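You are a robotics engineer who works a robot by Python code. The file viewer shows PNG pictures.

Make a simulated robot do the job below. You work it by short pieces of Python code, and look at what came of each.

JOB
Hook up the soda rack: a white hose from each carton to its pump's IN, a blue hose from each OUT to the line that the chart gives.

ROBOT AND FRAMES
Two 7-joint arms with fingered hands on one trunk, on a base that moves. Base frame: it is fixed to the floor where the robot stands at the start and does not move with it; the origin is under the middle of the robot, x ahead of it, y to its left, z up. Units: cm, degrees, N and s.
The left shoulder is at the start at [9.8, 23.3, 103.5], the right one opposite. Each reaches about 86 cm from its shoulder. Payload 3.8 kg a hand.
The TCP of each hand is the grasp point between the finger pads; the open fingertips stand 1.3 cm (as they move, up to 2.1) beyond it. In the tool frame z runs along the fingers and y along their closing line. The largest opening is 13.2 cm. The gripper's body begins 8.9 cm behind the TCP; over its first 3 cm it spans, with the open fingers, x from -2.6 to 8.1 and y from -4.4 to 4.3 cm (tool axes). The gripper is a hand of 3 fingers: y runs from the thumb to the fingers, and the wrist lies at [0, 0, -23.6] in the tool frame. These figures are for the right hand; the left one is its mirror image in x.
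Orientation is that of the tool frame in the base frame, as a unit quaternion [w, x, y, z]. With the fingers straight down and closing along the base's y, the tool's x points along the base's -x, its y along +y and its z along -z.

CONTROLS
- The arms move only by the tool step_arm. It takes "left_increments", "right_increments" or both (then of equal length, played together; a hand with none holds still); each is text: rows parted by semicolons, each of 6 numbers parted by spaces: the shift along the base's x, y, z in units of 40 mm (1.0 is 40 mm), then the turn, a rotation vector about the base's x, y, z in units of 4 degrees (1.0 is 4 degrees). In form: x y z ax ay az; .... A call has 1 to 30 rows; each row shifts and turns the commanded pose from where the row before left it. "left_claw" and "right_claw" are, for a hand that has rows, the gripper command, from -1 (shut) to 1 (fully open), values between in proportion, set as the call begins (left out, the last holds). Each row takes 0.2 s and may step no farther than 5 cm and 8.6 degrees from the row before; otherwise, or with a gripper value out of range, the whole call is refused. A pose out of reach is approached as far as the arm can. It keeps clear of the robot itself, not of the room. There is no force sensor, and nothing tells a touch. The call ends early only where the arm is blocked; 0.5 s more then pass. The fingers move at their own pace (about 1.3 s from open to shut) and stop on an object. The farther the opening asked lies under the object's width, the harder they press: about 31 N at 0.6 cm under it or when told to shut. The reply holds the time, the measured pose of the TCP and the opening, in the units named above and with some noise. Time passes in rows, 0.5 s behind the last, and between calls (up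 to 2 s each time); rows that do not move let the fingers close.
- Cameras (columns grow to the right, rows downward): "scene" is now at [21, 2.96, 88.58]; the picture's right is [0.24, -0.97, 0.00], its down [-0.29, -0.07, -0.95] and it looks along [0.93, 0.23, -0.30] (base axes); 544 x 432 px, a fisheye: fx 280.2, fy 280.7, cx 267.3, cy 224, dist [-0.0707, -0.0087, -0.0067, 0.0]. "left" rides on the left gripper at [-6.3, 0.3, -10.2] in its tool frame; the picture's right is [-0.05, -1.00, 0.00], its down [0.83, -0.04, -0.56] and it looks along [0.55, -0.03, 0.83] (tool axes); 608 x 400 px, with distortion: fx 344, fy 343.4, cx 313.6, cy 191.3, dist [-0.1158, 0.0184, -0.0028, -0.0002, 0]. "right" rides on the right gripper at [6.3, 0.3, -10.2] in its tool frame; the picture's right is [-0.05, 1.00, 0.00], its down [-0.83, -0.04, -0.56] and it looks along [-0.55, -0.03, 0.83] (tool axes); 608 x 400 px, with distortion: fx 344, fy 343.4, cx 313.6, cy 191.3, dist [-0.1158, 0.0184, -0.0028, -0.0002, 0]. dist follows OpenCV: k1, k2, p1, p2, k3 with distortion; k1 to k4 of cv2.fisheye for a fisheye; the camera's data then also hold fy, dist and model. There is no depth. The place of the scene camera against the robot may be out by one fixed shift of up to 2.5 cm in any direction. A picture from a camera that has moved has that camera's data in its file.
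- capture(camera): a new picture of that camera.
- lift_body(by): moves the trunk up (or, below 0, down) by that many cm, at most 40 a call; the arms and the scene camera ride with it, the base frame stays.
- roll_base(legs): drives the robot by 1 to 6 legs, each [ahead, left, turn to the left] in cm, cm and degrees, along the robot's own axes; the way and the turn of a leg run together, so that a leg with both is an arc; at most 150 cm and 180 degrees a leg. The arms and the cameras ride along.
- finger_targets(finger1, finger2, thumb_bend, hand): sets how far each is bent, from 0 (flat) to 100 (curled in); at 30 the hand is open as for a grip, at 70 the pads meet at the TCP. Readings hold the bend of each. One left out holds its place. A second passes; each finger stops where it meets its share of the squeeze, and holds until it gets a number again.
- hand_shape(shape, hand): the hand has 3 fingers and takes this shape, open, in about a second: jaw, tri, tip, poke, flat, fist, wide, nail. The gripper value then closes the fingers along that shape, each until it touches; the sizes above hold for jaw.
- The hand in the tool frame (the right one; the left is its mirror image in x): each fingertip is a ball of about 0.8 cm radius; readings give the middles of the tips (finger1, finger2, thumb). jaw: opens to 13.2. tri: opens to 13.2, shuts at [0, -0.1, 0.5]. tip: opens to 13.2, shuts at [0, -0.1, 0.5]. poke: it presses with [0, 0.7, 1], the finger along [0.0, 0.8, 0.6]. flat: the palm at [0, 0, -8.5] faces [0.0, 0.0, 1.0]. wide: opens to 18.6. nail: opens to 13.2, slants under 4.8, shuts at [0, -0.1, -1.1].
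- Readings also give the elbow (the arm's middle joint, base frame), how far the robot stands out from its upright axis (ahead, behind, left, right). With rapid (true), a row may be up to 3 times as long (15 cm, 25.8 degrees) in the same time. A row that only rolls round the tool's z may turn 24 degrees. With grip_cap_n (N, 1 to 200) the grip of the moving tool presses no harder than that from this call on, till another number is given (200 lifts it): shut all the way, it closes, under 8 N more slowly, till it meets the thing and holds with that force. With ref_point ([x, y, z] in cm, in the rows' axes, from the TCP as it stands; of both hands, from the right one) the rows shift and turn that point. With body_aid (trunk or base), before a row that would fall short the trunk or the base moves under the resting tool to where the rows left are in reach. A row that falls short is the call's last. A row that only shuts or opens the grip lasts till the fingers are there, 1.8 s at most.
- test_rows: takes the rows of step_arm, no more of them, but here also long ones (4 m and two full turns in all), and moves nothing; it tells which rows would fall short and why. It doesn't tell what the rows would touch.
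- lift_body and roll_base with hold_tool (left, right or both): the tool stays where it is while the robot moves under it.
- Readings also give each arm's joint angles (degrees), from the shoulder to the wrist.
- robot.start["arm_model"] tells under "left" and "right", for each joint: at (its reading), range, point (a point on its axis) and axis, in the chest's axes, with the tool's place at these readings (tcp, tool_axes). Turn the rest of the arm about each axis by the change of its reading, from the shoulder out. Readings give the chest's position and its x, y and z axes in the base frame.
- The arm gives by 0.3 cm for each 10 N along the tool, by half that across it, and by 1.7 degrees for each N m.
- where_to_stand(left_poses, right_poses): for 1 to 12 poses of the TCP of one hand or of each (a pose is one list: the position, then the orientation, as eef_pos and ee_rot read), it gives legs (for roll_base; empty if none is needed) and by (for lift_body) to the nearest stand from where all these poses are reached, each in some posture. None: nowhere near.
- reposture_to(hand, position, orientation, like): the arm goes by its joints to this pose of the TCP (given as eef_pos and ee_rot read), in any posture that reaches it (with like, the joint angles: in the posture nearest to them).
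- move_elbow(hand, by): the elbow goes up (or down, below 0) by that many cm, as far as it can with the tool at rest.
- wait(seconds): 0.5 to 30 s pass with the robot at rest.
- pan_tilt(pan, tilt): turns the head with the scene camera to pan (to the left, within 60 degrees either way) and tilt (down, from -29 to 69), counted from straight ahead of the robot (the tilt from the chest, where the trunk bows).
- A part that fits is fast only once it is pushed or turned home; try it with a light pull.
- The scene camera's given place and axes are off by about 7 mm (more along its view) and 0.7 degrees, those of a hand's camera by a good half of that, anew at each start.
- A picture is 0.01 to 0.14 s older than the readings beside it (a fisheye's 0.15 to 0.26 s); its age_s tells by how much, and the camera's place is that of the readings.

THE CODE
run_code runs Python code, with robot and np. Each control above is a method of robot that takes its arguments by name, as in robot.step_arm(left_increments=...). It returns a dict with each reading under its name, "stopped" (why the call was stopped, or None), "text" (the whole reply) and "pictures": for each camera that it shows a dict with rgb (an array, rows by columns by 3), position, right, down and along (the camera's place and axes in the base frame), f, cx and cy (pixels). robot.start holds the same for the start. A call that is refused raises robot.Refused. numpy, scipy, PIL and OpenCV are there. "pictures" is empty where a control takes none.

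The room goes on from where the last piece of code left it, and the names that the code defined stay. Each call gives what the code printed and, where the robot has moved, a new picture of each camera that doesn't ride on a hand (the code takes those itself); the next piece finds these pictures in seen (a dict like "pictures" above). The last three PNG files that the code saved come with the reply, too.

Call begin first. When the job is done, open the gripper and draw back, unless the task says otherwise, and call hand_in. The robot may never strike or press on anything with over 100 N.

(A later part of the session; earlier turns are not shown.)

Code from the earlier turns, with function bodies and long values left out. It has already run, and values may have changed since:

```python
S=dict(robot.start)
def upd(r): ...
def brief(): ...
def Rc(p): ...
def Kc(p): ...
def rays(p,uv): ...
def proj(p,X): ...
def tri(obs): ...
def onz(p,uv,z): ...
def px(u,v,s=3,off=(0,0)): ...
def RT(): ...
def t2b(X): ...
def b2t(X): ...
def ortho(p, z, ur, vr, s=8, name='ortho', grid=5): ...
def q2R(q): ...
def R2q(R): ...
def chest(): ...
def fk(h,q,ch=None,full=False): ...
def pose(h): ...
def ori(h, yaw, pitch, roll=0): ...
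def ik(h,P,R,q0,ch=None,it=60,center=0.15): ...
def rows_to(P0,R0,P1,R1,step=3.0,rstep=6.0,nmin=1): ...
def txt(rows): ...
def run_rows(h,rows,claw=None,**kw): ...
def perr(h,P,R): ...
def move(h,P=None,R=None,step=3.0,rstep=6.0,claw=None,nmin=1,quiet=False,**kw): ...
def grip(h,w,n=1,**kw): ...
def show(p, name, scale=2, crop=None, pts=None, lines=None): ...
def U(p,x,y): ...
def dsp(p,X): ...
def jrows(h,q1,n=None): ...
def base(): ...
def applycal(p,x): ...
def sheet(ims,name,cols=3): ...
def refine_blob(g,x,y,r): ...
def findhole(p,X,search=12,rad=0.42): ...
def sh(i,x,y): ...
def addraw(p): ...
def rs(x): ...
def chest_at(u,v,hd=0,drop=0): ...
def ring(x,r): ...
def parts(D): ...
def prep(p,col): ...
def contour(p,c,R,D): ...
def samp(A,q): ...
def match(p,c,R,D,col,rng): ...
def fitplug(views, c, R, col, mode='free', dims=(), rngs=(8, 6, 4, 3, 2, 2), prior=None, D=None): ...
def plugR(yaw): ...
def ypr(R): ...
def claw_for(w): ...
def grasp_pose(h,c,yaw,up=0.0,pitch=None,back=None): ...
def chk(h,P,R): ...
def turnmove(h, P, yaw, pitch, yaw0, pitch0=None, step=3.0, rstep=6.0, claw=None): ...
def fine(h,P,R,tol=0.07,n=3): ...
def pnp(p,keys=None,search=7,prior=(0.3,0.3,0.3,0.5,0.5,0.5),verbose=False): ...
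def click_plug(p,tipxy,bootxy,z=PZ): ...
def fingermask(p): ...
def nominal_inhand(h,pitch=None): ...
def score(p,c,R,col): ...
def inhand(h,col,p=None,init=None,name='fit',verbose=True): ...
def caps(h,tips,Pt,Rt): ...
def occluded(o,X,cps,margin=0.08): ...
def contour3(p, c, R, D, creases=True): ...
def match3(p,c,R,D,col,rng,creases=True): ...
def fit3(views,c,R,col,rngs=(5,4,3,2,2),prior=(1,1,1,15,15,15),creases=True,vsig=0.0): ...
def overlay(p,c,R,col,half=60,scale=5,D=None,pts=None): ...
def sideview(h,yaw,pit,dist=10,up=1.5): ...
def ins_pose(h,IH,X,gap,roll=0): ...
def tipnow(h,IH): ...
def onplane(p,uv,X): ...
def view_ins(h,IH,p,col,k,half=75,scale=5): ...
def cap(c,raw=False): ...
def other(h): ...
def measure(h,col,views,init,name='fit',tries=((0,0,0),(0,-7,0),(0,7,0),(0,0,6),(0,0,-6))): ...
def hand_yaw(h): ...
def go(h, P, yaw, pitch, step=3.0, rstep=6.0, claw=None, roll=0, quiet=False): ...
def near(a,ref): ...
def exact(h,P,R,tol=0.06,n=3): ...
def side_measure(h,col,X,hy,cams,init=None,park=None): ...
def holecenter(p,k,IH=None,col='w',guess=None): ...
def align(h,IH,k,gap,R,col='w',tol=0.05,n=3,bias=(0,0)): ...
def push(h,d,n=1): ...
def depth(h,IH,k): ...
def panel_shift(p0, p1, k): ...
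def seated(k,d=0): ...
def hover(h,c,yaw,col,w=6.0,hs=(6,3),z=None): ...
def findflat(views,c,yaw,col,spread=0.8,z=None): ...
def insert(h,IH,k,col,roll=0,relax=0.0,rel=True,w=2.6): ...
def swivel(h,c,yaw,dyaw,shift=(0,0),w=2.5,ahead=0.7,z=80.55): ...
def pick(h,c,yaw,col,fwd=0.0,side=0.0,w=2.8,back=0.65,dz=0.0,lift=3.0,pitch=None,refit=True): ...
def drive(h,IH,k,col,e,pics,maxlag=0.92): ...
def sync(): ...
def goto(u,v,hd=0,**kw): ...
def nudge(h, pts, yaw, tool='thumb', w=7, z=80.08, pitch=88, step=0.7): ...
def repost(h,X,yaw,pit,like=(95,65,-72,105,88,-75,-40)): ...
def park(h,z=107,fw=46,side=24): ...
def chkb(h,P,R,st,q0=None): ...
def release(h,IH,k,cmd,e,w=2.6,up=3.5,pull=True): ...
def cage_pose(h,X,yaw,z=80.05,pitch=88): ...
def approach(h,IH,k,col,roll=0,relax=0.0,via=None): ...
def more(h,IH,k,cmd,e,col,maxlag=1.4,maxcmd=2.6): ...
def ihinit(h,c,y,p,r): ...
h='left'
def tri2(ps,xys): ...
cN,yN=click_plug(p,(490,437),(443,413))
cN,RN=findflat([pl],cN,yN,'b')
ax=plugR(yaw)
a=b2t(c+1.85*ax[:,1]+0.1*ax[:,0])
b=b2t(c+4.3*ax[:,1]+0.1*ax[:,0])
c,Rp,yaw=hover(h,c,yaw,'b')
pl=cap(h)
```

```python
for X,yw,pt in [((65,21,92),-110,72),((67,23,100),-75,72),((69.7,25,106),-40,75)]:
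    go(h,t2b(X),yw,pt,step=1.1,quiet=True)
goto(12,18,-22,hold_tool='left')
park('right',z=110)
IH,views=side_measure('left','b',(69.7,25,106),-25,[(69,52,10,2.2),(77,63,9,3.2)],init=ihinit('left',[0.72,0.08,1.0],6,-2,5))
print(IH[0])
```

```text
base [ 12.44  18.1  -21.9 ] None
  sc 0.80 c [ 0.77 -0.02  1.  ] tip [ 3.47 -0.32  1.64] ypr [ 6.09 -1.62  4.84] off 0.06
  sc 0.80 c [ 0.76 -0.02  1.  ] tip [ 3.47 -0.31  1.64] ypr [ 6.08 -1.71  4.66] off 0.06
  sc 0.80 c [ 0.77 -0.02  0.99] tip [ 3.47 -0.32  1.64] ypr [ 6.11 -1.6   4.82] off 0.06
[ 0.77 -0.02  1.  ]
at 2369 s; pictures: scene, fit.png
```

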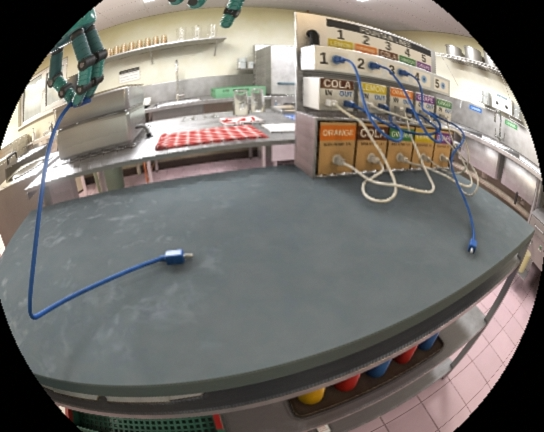

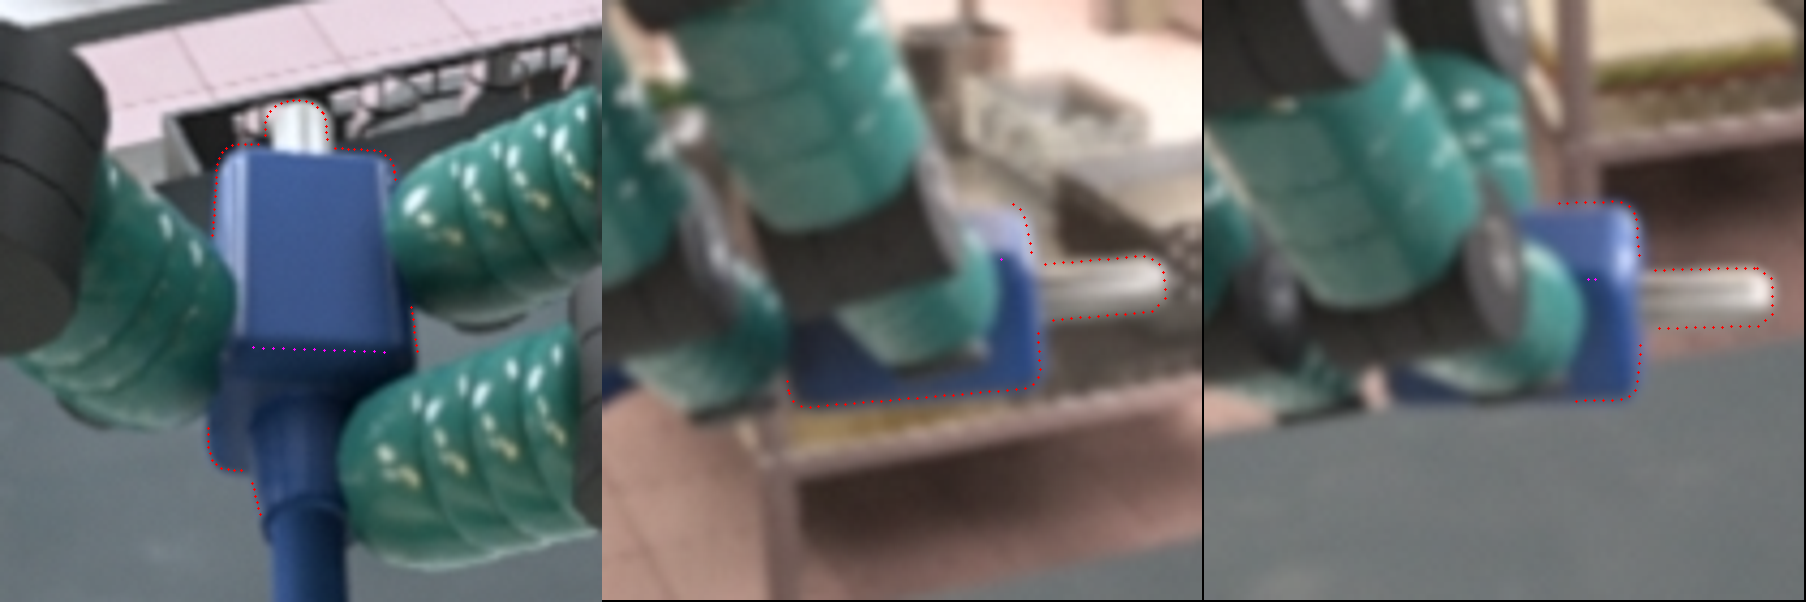

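```python
IH5=IH
park('right',z=114)
for X,yw,pt in [((69,24,116),-25,60),((68,22,126),-25,48),((67,21,133),-25,40)]:
    go(h,t2b(X),yw,pt,step=1.0,quiet=True)
goto(10,10,0,hold_tool='left')
go(h,t2b((61,21,141)),-25,33,step=1.0,quiet=False)
upd(robot.wait(seconds=4))
```

```text
base [9.91 9.8  0.2 ] None
left at [ 61.04  20.97 140.87] err [ 0.04 -0.03 -0.13] q [130.4, 71.0, -71.5, 97.1, 95.5, -69.2, -51.0]
at 2394 s; pictures: scene
```

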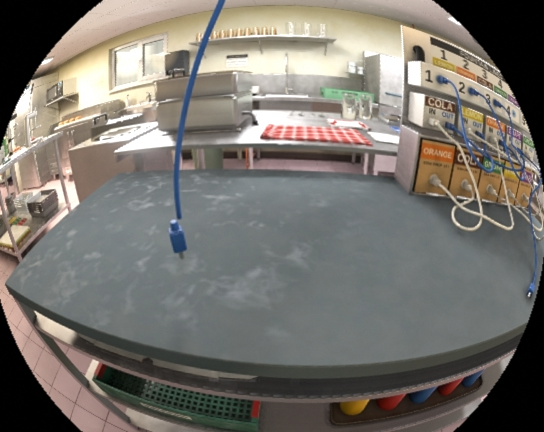

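```python
goto(5,-25,0)
upd(robot.wait(seconds=3))
pa=cap('scene')
goto(5,-66,0)
upd(robot.wait(seconds=6))
p=cap('scene');pr=cap('right')
print(base(), b2t(pose('left')[0]), b2t(pose('right')[0]))
sheet([show(pa,None,1.7),show(p,None,1.7)],'w',2)
```

```text
base [  4.6  -24.65   0.  ] None
base [  5.19 -65.69   0.2 ] None
[  5.18 -65.72   0.2 ] [ 56.65 -54.77 141.03] [ 51.55 -89.55 114.09]
at 2414 s; pictures: scene, w.png
```

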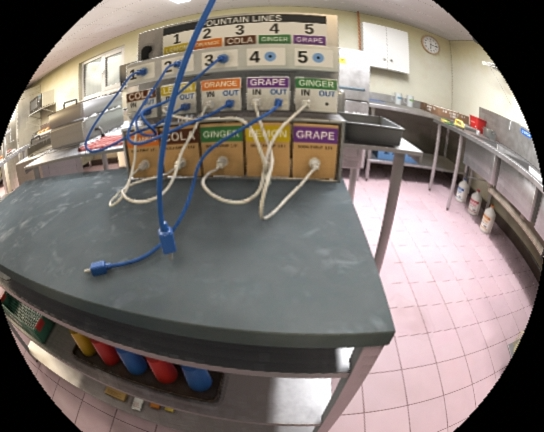

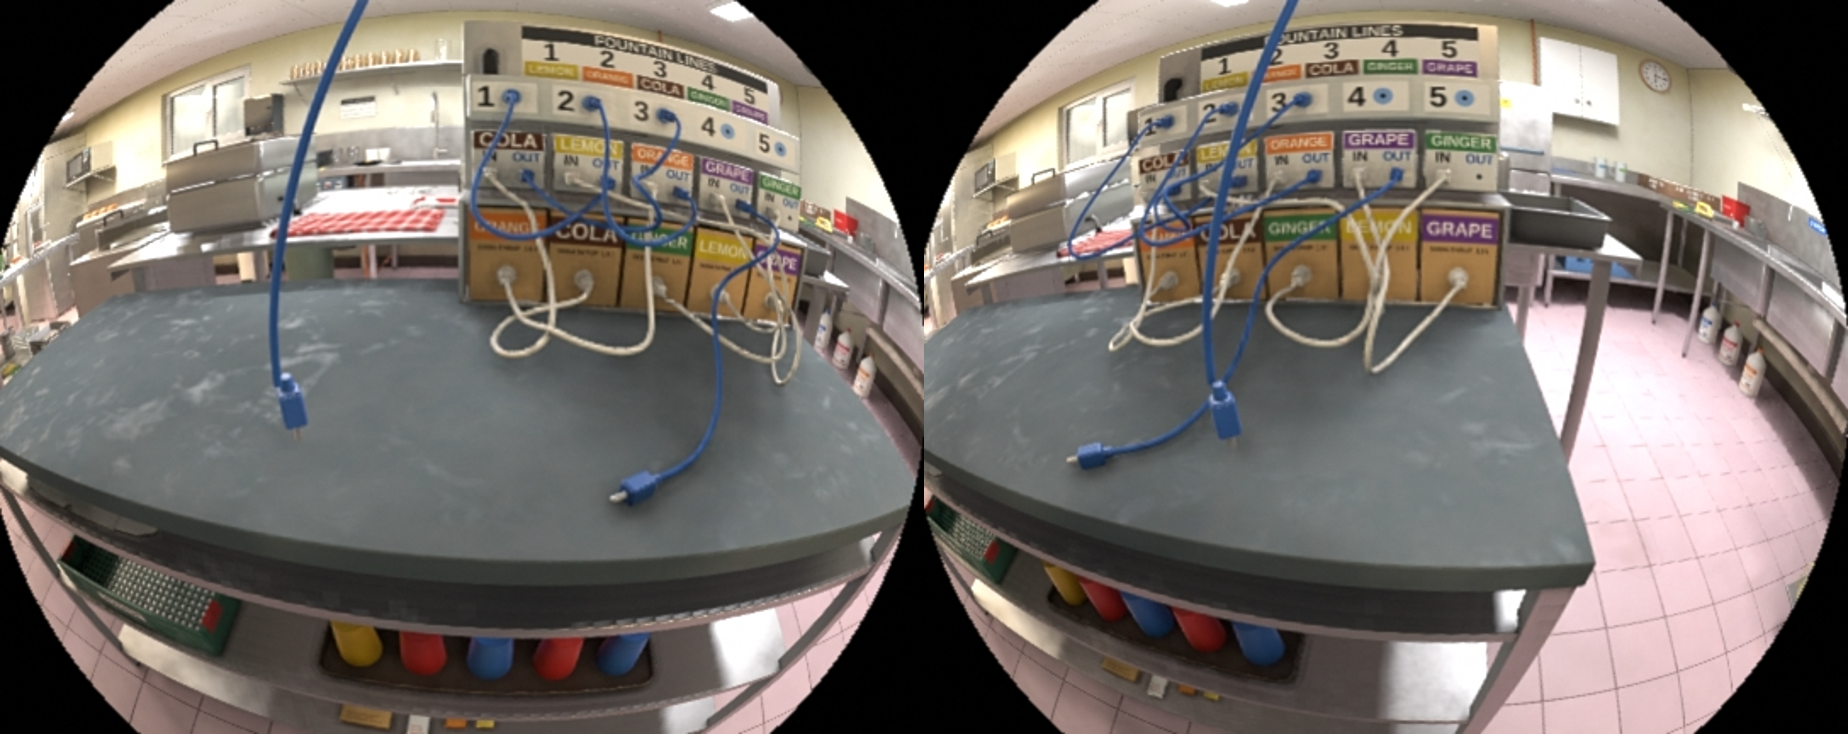

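```python
show(p,None,1.7)
d1=rays(p,U(p,1234-924,447))[0];d2=rays(p,U(p,1219-924,381))[0]
s=5.05/abs(d2[2]/np.hypot(*d2[:2])-d1[2]/np.hypot(*d1[:2]))
print(b2t(p['position']+d1/np.hypot(*d1[:2])*s))
for xy in [(1068,460),(1113,451),(1160,440),(1200,412)]:
    print(b2t(onz(p,U(p,xy[0]-924,xy[1]),80)[0]))
```

```text
[ 52.04 -53.08  84.21]
[ 52.58 -34.57  80.  ]
[ 54.87 -38.96  80.  ]
[ 57.27 -43.03  80.  ]
[ 62.11 -45.07  80.  ]
at 2414 s; pictures: none, as the robot has not moved
```

```python
ims=[]
go(h,t2b((57,-51.5,141)),-25,33,step=0.5,quiet=True);upd(robot.wait(seconds=3))
for X,yw,pt in [((57,-51.5,136.5),-25,33),((62,-55.5,131.5),-25,38),((68,-59.5,126),-25,46)]:
    if X[0]==68: goto(12,-70,-10,hold_tool='left')
    go(h,t2b(X),yw,pt,step=0.8,quiet=True)
    ims.append(show(cap('scene'),None,1.2))
print(S['left_joint angles'],S['left_gripper_width'])
sheet(ims,'lift',3)
```

```text
base [ 12.07 -70.09 -10.2 ] None
[119.5, 80.1, -77.8, 107.7, 91.7, -69.5, -45.7] 1.34
at 2433 s; pictures: scene, lift.png
```

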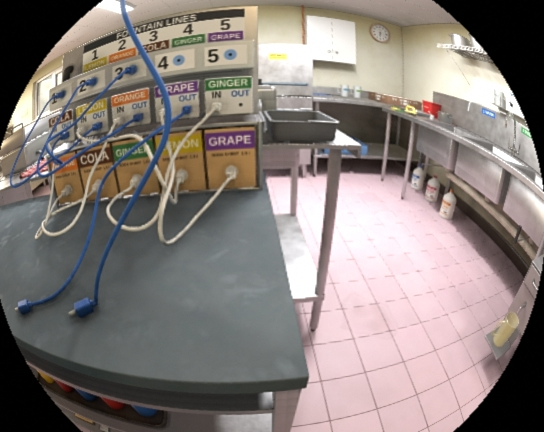

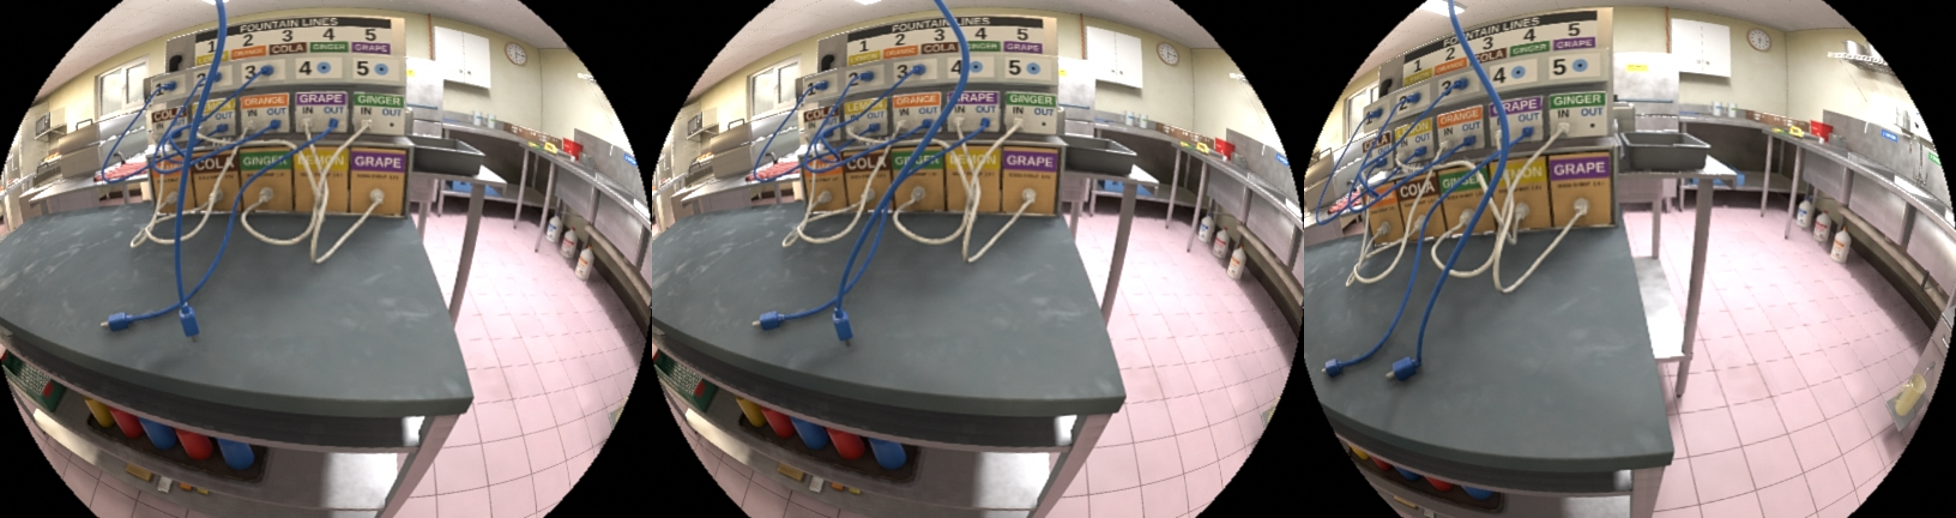

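```python
ims=[]
goto(18,-76,-16,hold_tool='left')
go(h,t2b((77,-65,119)),-25,58,step=0.9,quiet=True);ims.append(show(cap('scene'),None,1.2))
goto(19.3,-83.8,-22,hold_tool='left')
go(h,t2b((84,-70,110.5)),-18,70,step=0.9,quiet=True);ims.append(show(cap('scene'),None,1.2))
go(h,t2b((86.5,-72.5,103.5)),-8,75,step=0.9,quiet=False);ims.append(show(cap('scene'),None,1.2))
sheet(ims,'lift',3)
pl=cap(h);sheet([show(pl,None,1.5),view_ins(h,IH5,pl,'b','O5',70,4)],'w7',2)
```

```text
base [ 18.23 -75.68 -16.  ] None
base [ 19.21 -83.58 -22.  ] None
left at [ 86.83 -72.48 103.53] err [0.33 0.02 0.03] q [100.2, 73.3, -84.6, 82.4, 93.4, -76.8, -45.0]
at 2449 s; pictures: scene, lift.png, w7.png
```

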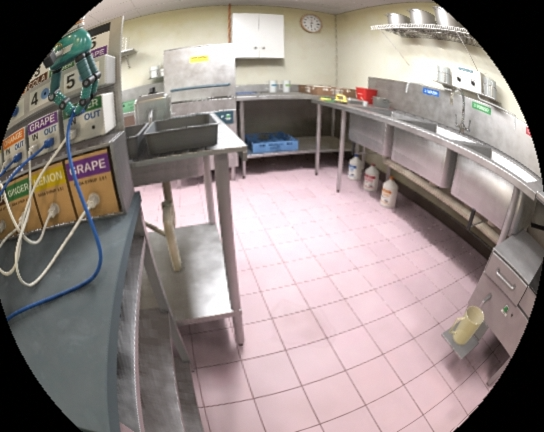

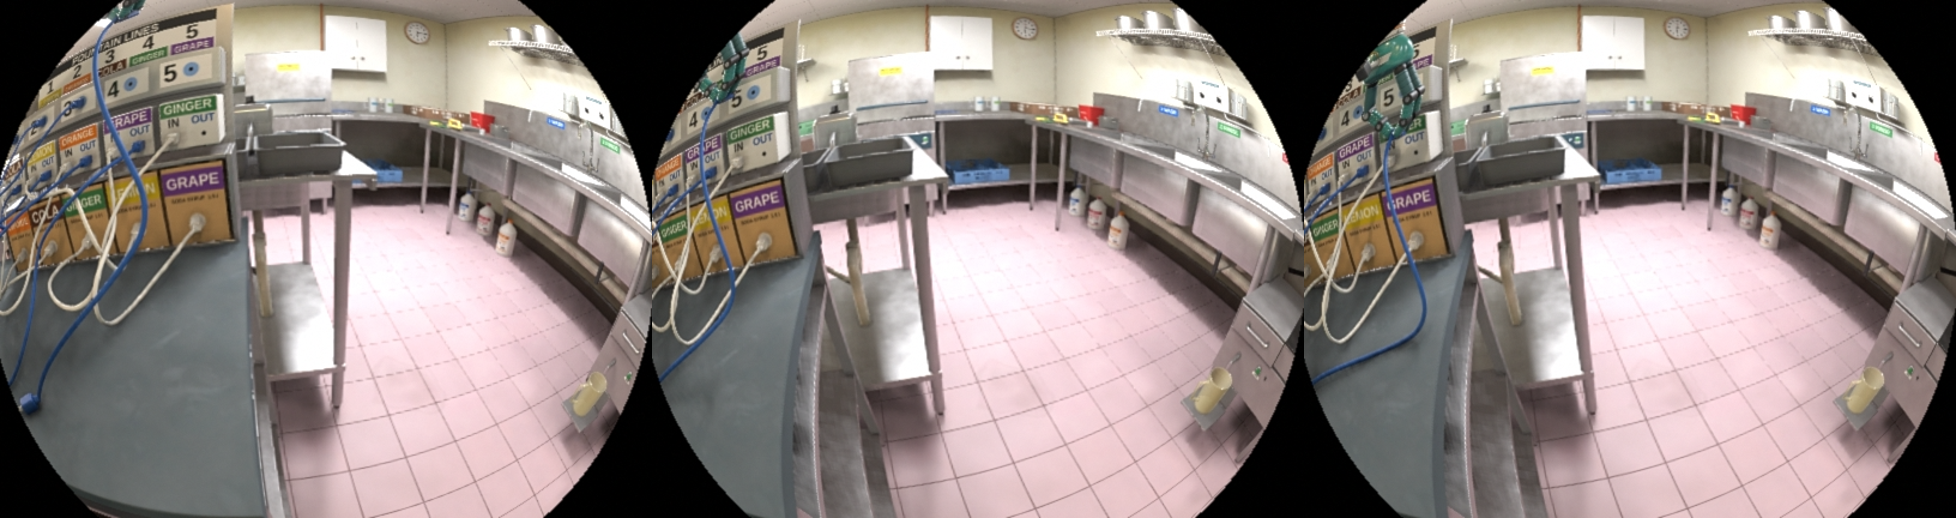

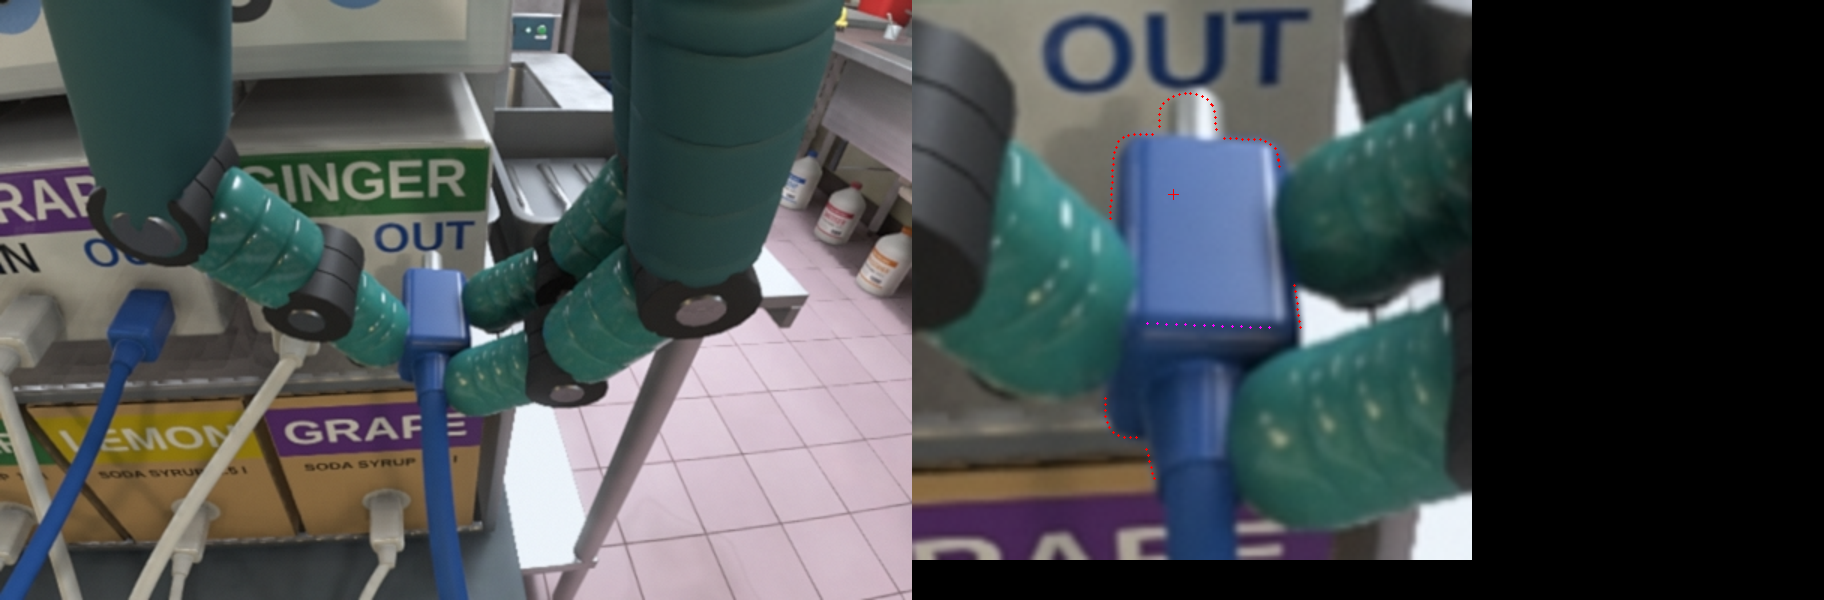

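```python
IH=(IH5[0]+np.array([0,0.06,0]),IH5[1])
ok,cmd,e=insert('left',IH,'O5','b',w=2.4)
print(ok,cmd,e)
```

```text
gap 1.40  dv -0.03 dz -0.14 | hole off [-0.05 -0.11] r 0.35 con 92 n 45
  gap 1.27  dv -0.02 dz 0.10 | hole off [-0.04 -0.02] r 0.35 con 94 n 40
  gap 0.65  dv 0.00 dz -0.04 | hole off [-0.04  0.07] r 0.36 con 97 n 30
  cmd 0.10 [ 0.09 -0.08 -0.14]
  cmd 0.50 [ 0.36  0.02 -0.02]
  cmd 0.80 [ 0.8  -0.06 -0.07]
  cmd 1.10 [ 0.82  0.03 -0.05]
  cmd 1.40 [ 0.95 -0.02 -0.05]
  cmd 1.70 [ 1.34 -0.04 -0.11]
  cmd 2.00 [ 1.39 -0.11 -0.06]
  cmd 2.30 [ 1.5  -0.05 -0.07]
  after light pull [ 1.44 -0.04  0.02]
True 2.3 [ 1.5  -0.05 -0.07]
at 2462 s; pictures: scene, ins.png
```

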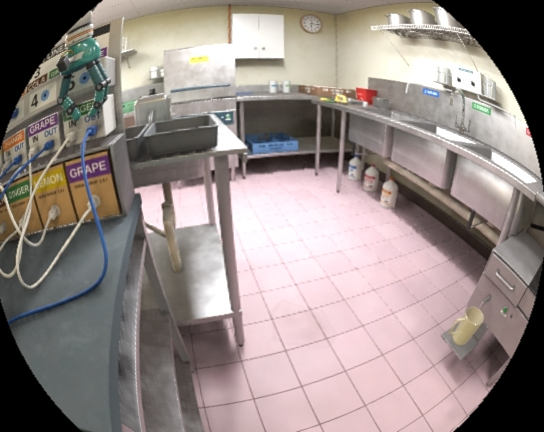

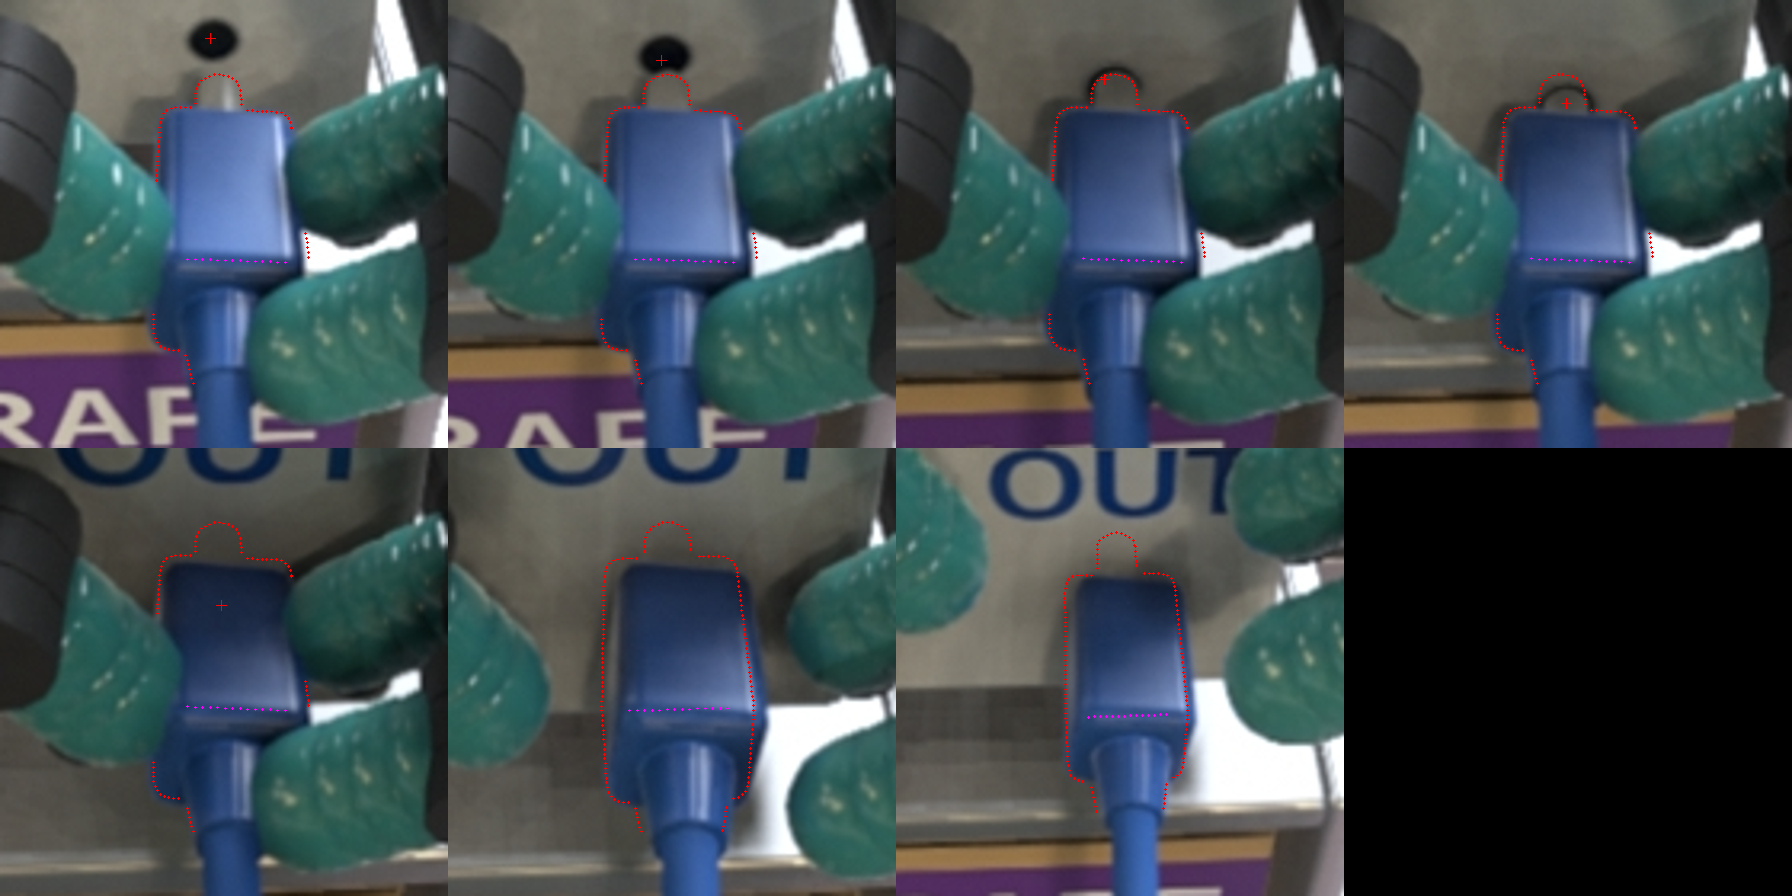

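```python
go(h,t2b((76,-72.8,111)),-8,75,step=1.5,quiet=True)
park('left',z=116)
goto(7,-58,0)
p=cap('scene')
show(p,'w',2)
```

```text
base [  6.86 -57.96   0.1 ] None
at 2470 s; pictures: scene, w.png
```

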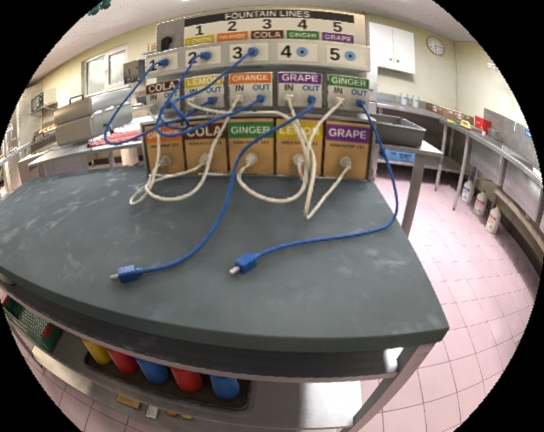

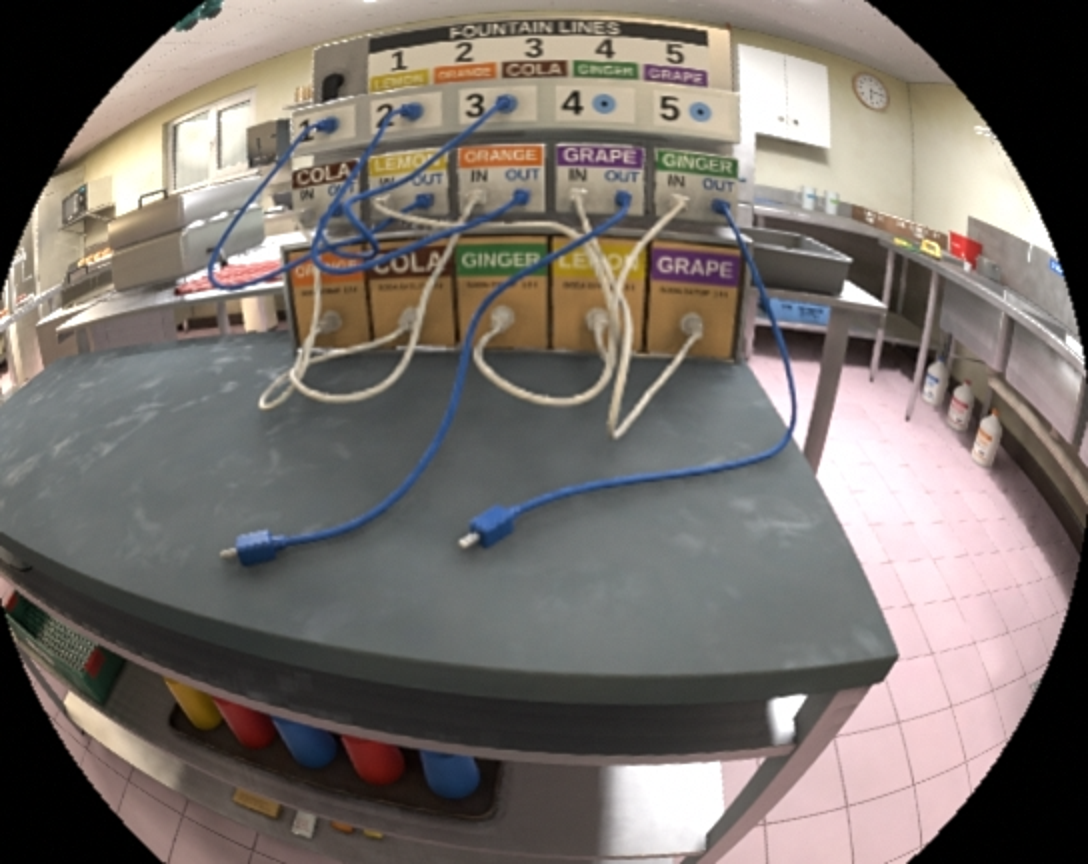

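```python
c,yaw=click_plug(p,(221,554),(287,541));cB5,yB5=click_plug(p,(460,545),(520,508))
goto(8,-52,0)
go(h,t2b((54,-36,100)),60,75,claw=claw_for(6),quiet=True)
go(h,t2b((54.5,-37,92)),yaw,75,quiet=False)
c,Rp,yaw=hover(h,c,yaw,'b')
print(b2t(c),yaw)
```

```text
click [ 53.74 -36.7   80.  ] 117.6 len 5.05
click [ 58.34 -52.13  80.  ] 143.1 len 5.38
base [  8.02 -52.22   0.3 ] None
left at [ 54.53 -36.84  92.02] err [0.03 0.16 0.02] q [100.0, 45.5, -91.2, 89.6, 98.3, -88.9, 90.6]
  view [ 54.38 -35.95  80.  ] [119.04   0.03   3.3 ] sc 0.87
  view [ 54.49 -35.94  80.  ] [119.17   0.11   2.94] sc 0.78
q [93.2, 40.5, -94.9, 86.0, 92.5, -81.9, 91.5]
[ 54.44 -35.95  80.  ] 119.10748881388432
at 2480 s; pictures: scene, fit.png
```

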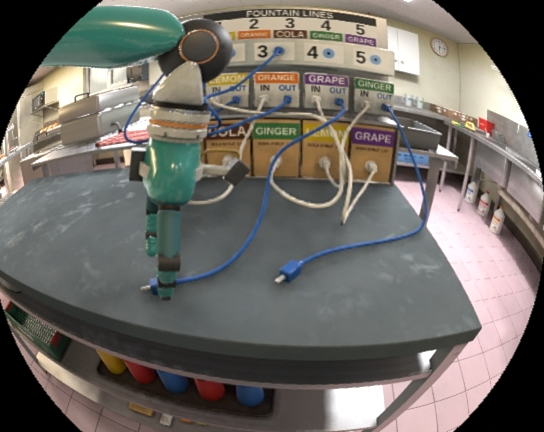

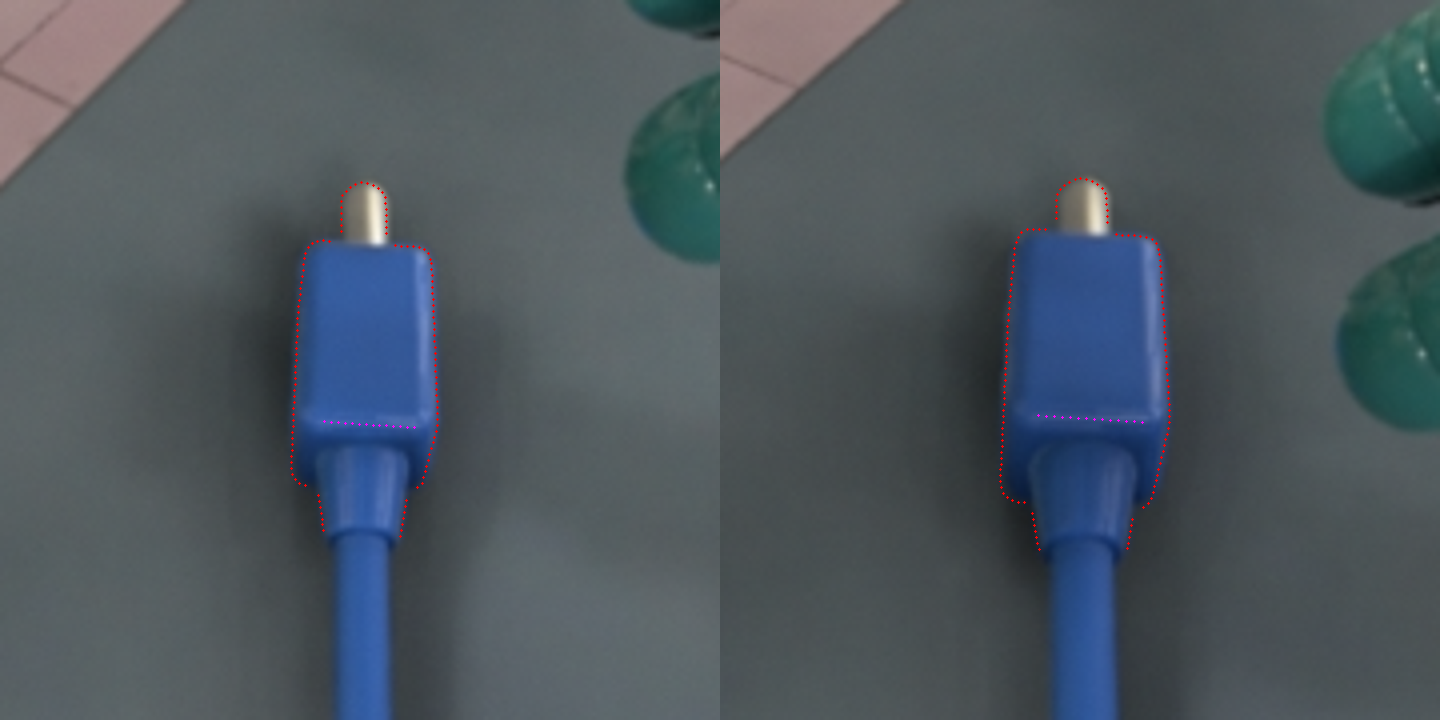

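```python
vs=pick('left',c,yaw,'b')
```

```text
view [ 54.58 -35.92  79.92] [118.81   0.54  -0.84] sc 0.82
  correction (fwd,left,up) [-0.08 -0.13 -0.06] yaw -0.3
closed [[-1.17, 1.16, 0.49], [1.19, 1.4, 0.47], [-0.03, -1.32, 0.29]] 1.25
at 2486 s; pictures: scene, pick.png
```

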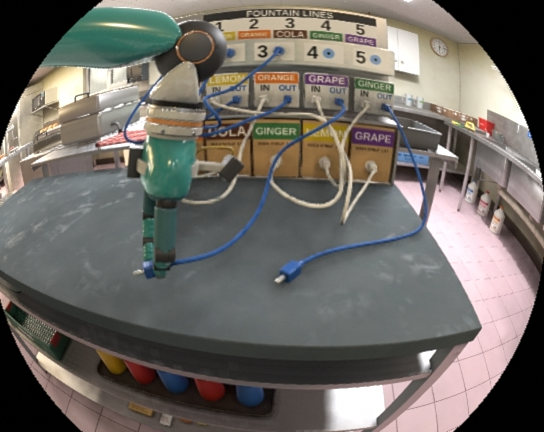

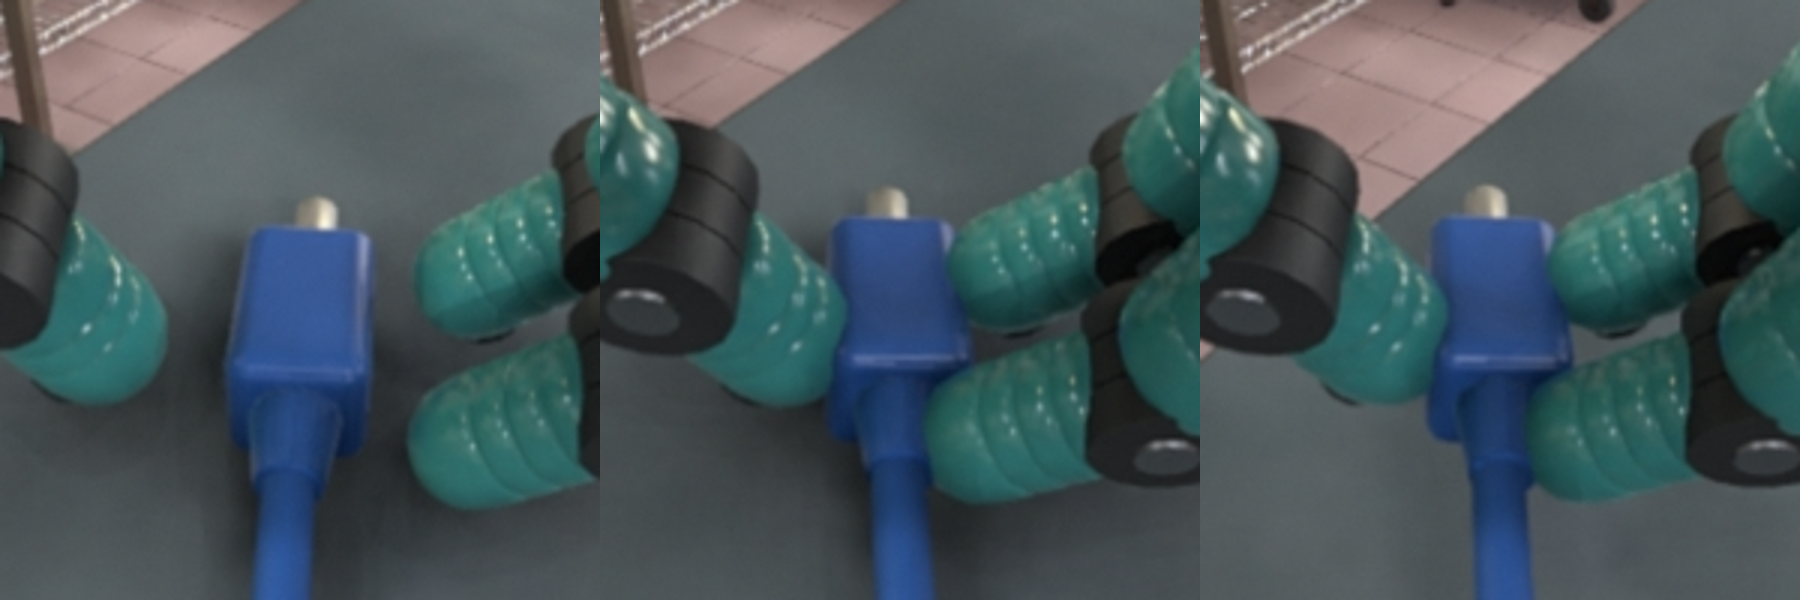

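```python
ims=[]
for X,yw,pt in [((56,-42,92),100,75),((58,-49,102),60,75),((63,-55,109),15,75)]:
    go(h,t2b(X),yw,pt,step=1.1,rstep=5,quiet=True);ims.append(show(cap('scene'),None,1.2))
sheet(ims,'lift',3)
pl=cap(h);show(pl,'w7',1.5);print(S['left_joint angles'],S['left_gripper_width'])
```

```text
[116.7, 27.1, -80.0, 67.6, 93.7, -90.1, -10.6] 1.25
at 2497 s; pictures: scene, lift.png, w7.png
```

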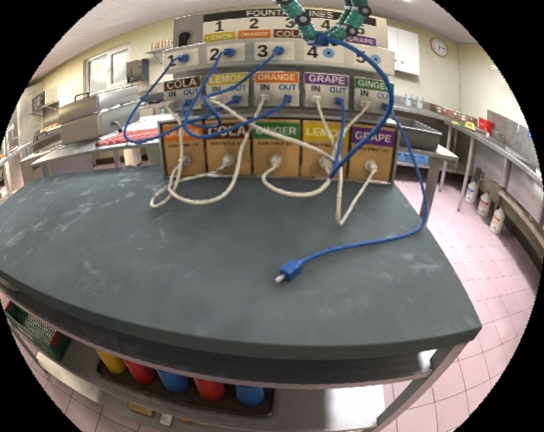

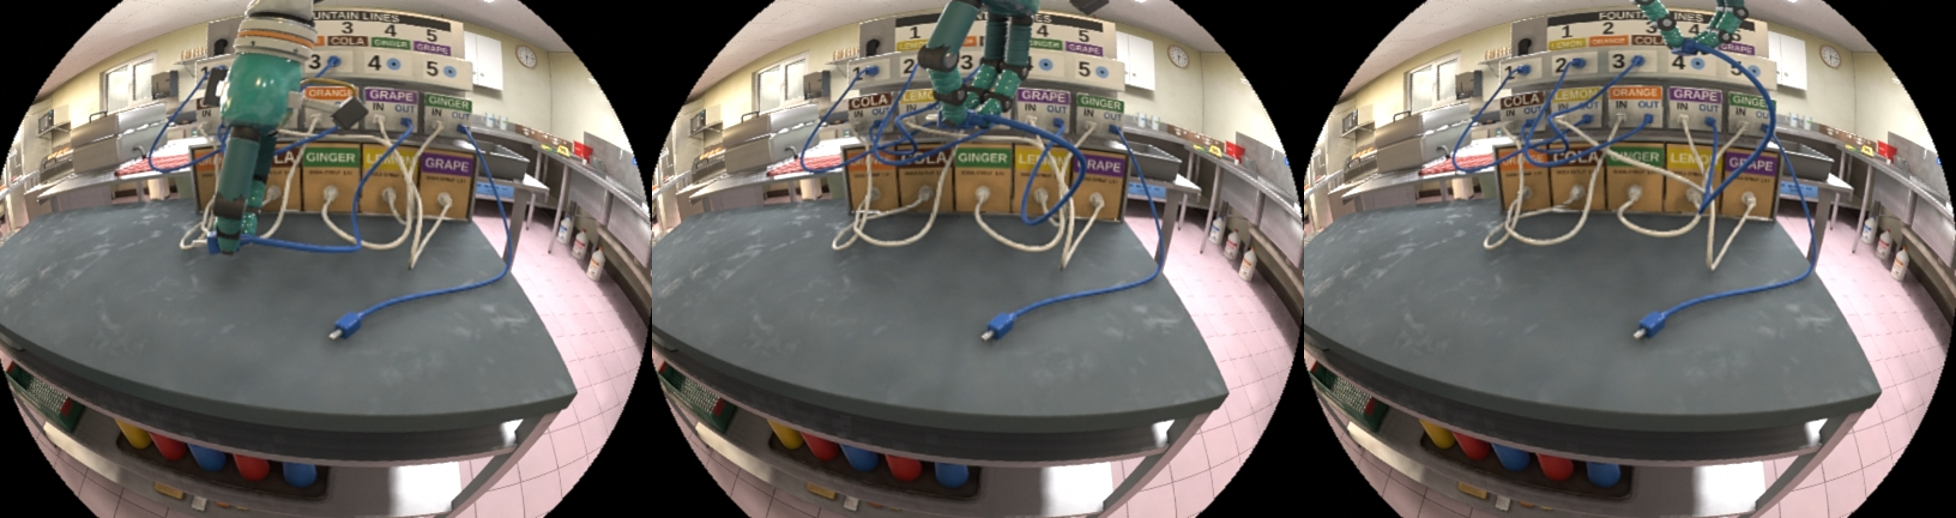

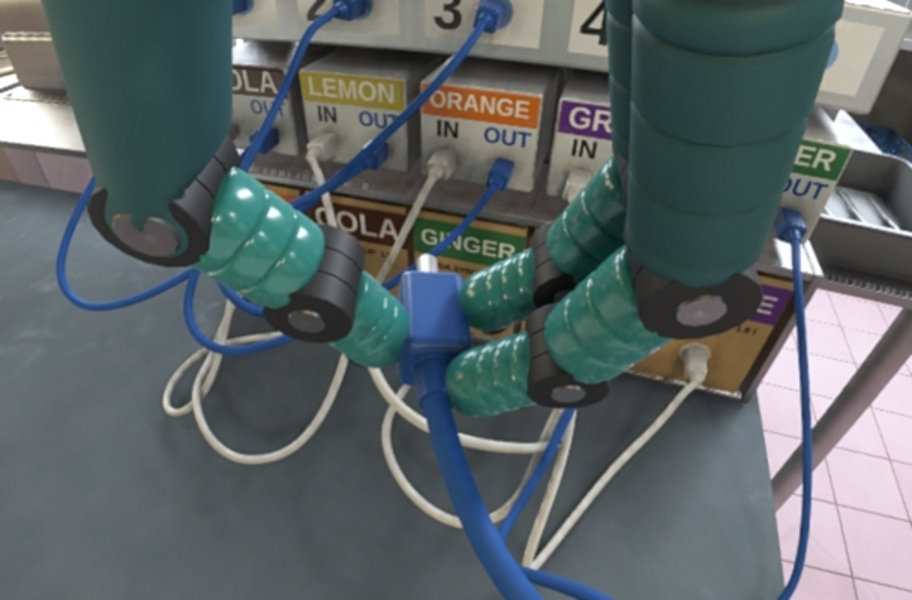

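```python
goto(16,-69,-22,hold_tool='left')
go(h,t2b((70,-61,111)),-15,75,step=1.1,rstep=5,quiet=True)
IH,views=side_measure('left','b',(73,-63,111),-27,[(66,50,10,2),(74,62,9,3)],init=ihinit('left',[0.72,0.08,1.0],6,-2,5))
print(IH[0])
```

```text
base [ 15.76 -69.36 -22.  ] None
  sc 0.78 c [ 0.66 -0.01  0.99] tip [ 3.38 -0.38  1.51] ypr [ 7.62 -4.02  4.94] off 0.05
  sc 0.78 c [ 0.66 -0.01  0.99] tip [ 3.38 -0.38  1.51] ypr [ 7.59 -4.02  4.97] off 0.05
  sc 0.78 c [ 0.66 -0.01  0.99] tip [ 3.38 -0.37  1.51] ypr [ 7.59 -3.96  4.98] off 0.05
[ 0.66 -0.01  0.99]
at 2516 s; pictures: scene, fit.png
```

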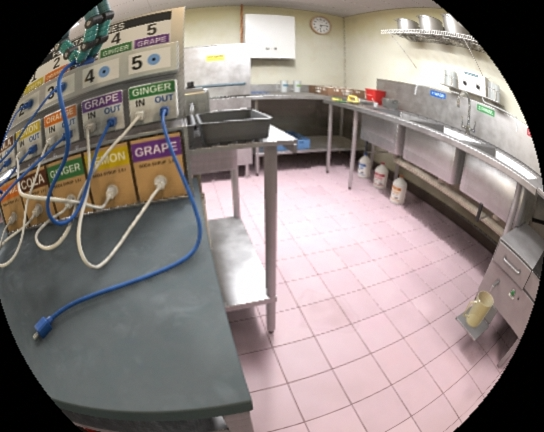

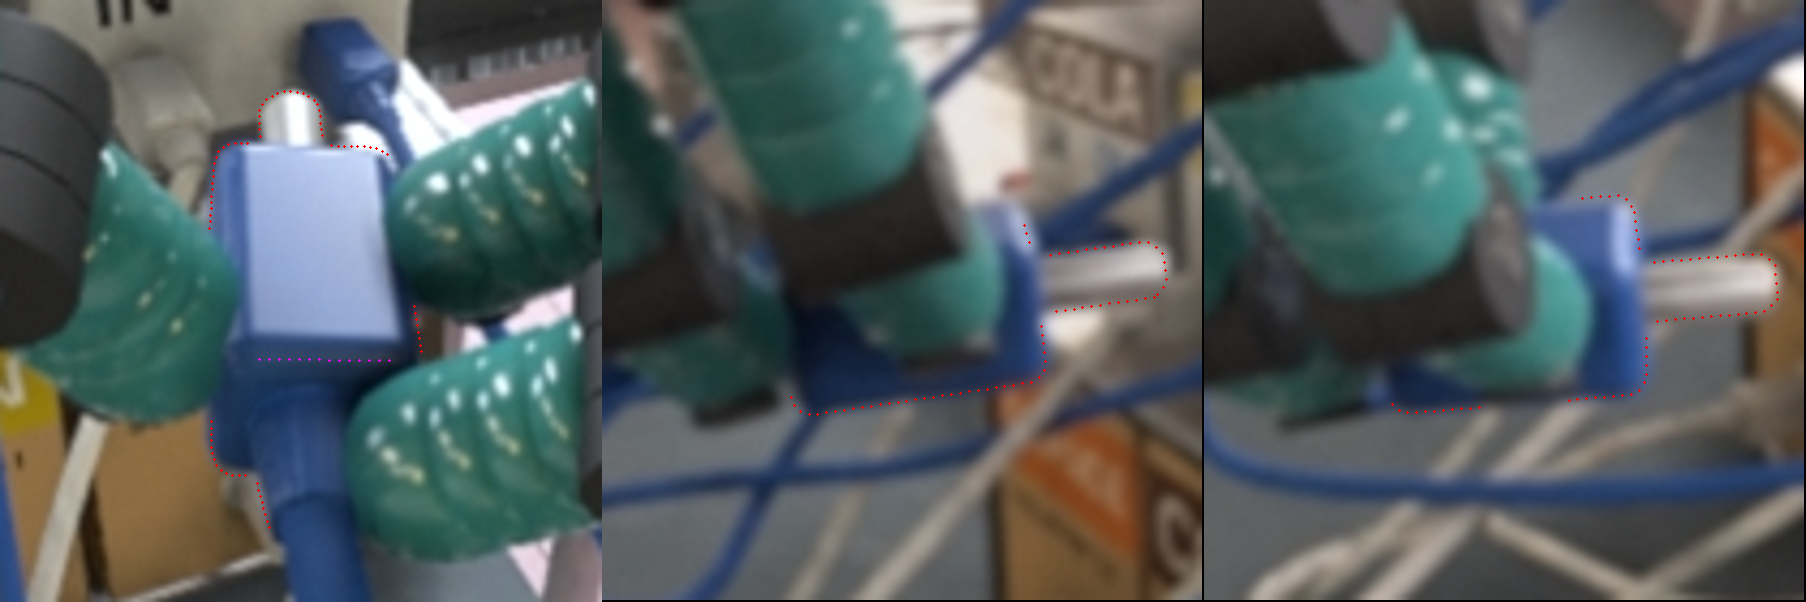

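```python
park('right',z=114)
goto(19.3,-80.8,-29,hold_tool='left')
go(h,t2b((82,-70.8,112)),-8,75,step=1.0,quiet=False)
ok,cmd,e=insert('left',IH,'L5','b',w=2.4)
print(ok,cmd,e)
```

```text
base [ 19.28 -80.52 -28.9 ] None
left at [ 81.8  -70.78 111.74] err [-0.2   0.02 -0.26] q [98.8, 86.9, -69.3, 97.0, 94.8, -92.1, -35.8]
  gap 1.38  dv 0.01 dz 0.10 | hole off [ 0.08 -0.02] r 0.39 con 40 n 35
  gap 0.48  dv -0.64 dz 0.18 | hole off [ 0.51 -0.31] r 0.38 con 14 n 27
  cmd 0.10 [-0.19  0.12 -0.17]
  cmd 0.50 [-0.15  0.15 -0.22]
  cmd 0.65 [-0.13  0.13 -0.24]
NOT ENTERED
False 0.65 [-0.13  0.13 -0.24]
at 2533 s; pictures: scene, ins.png
```

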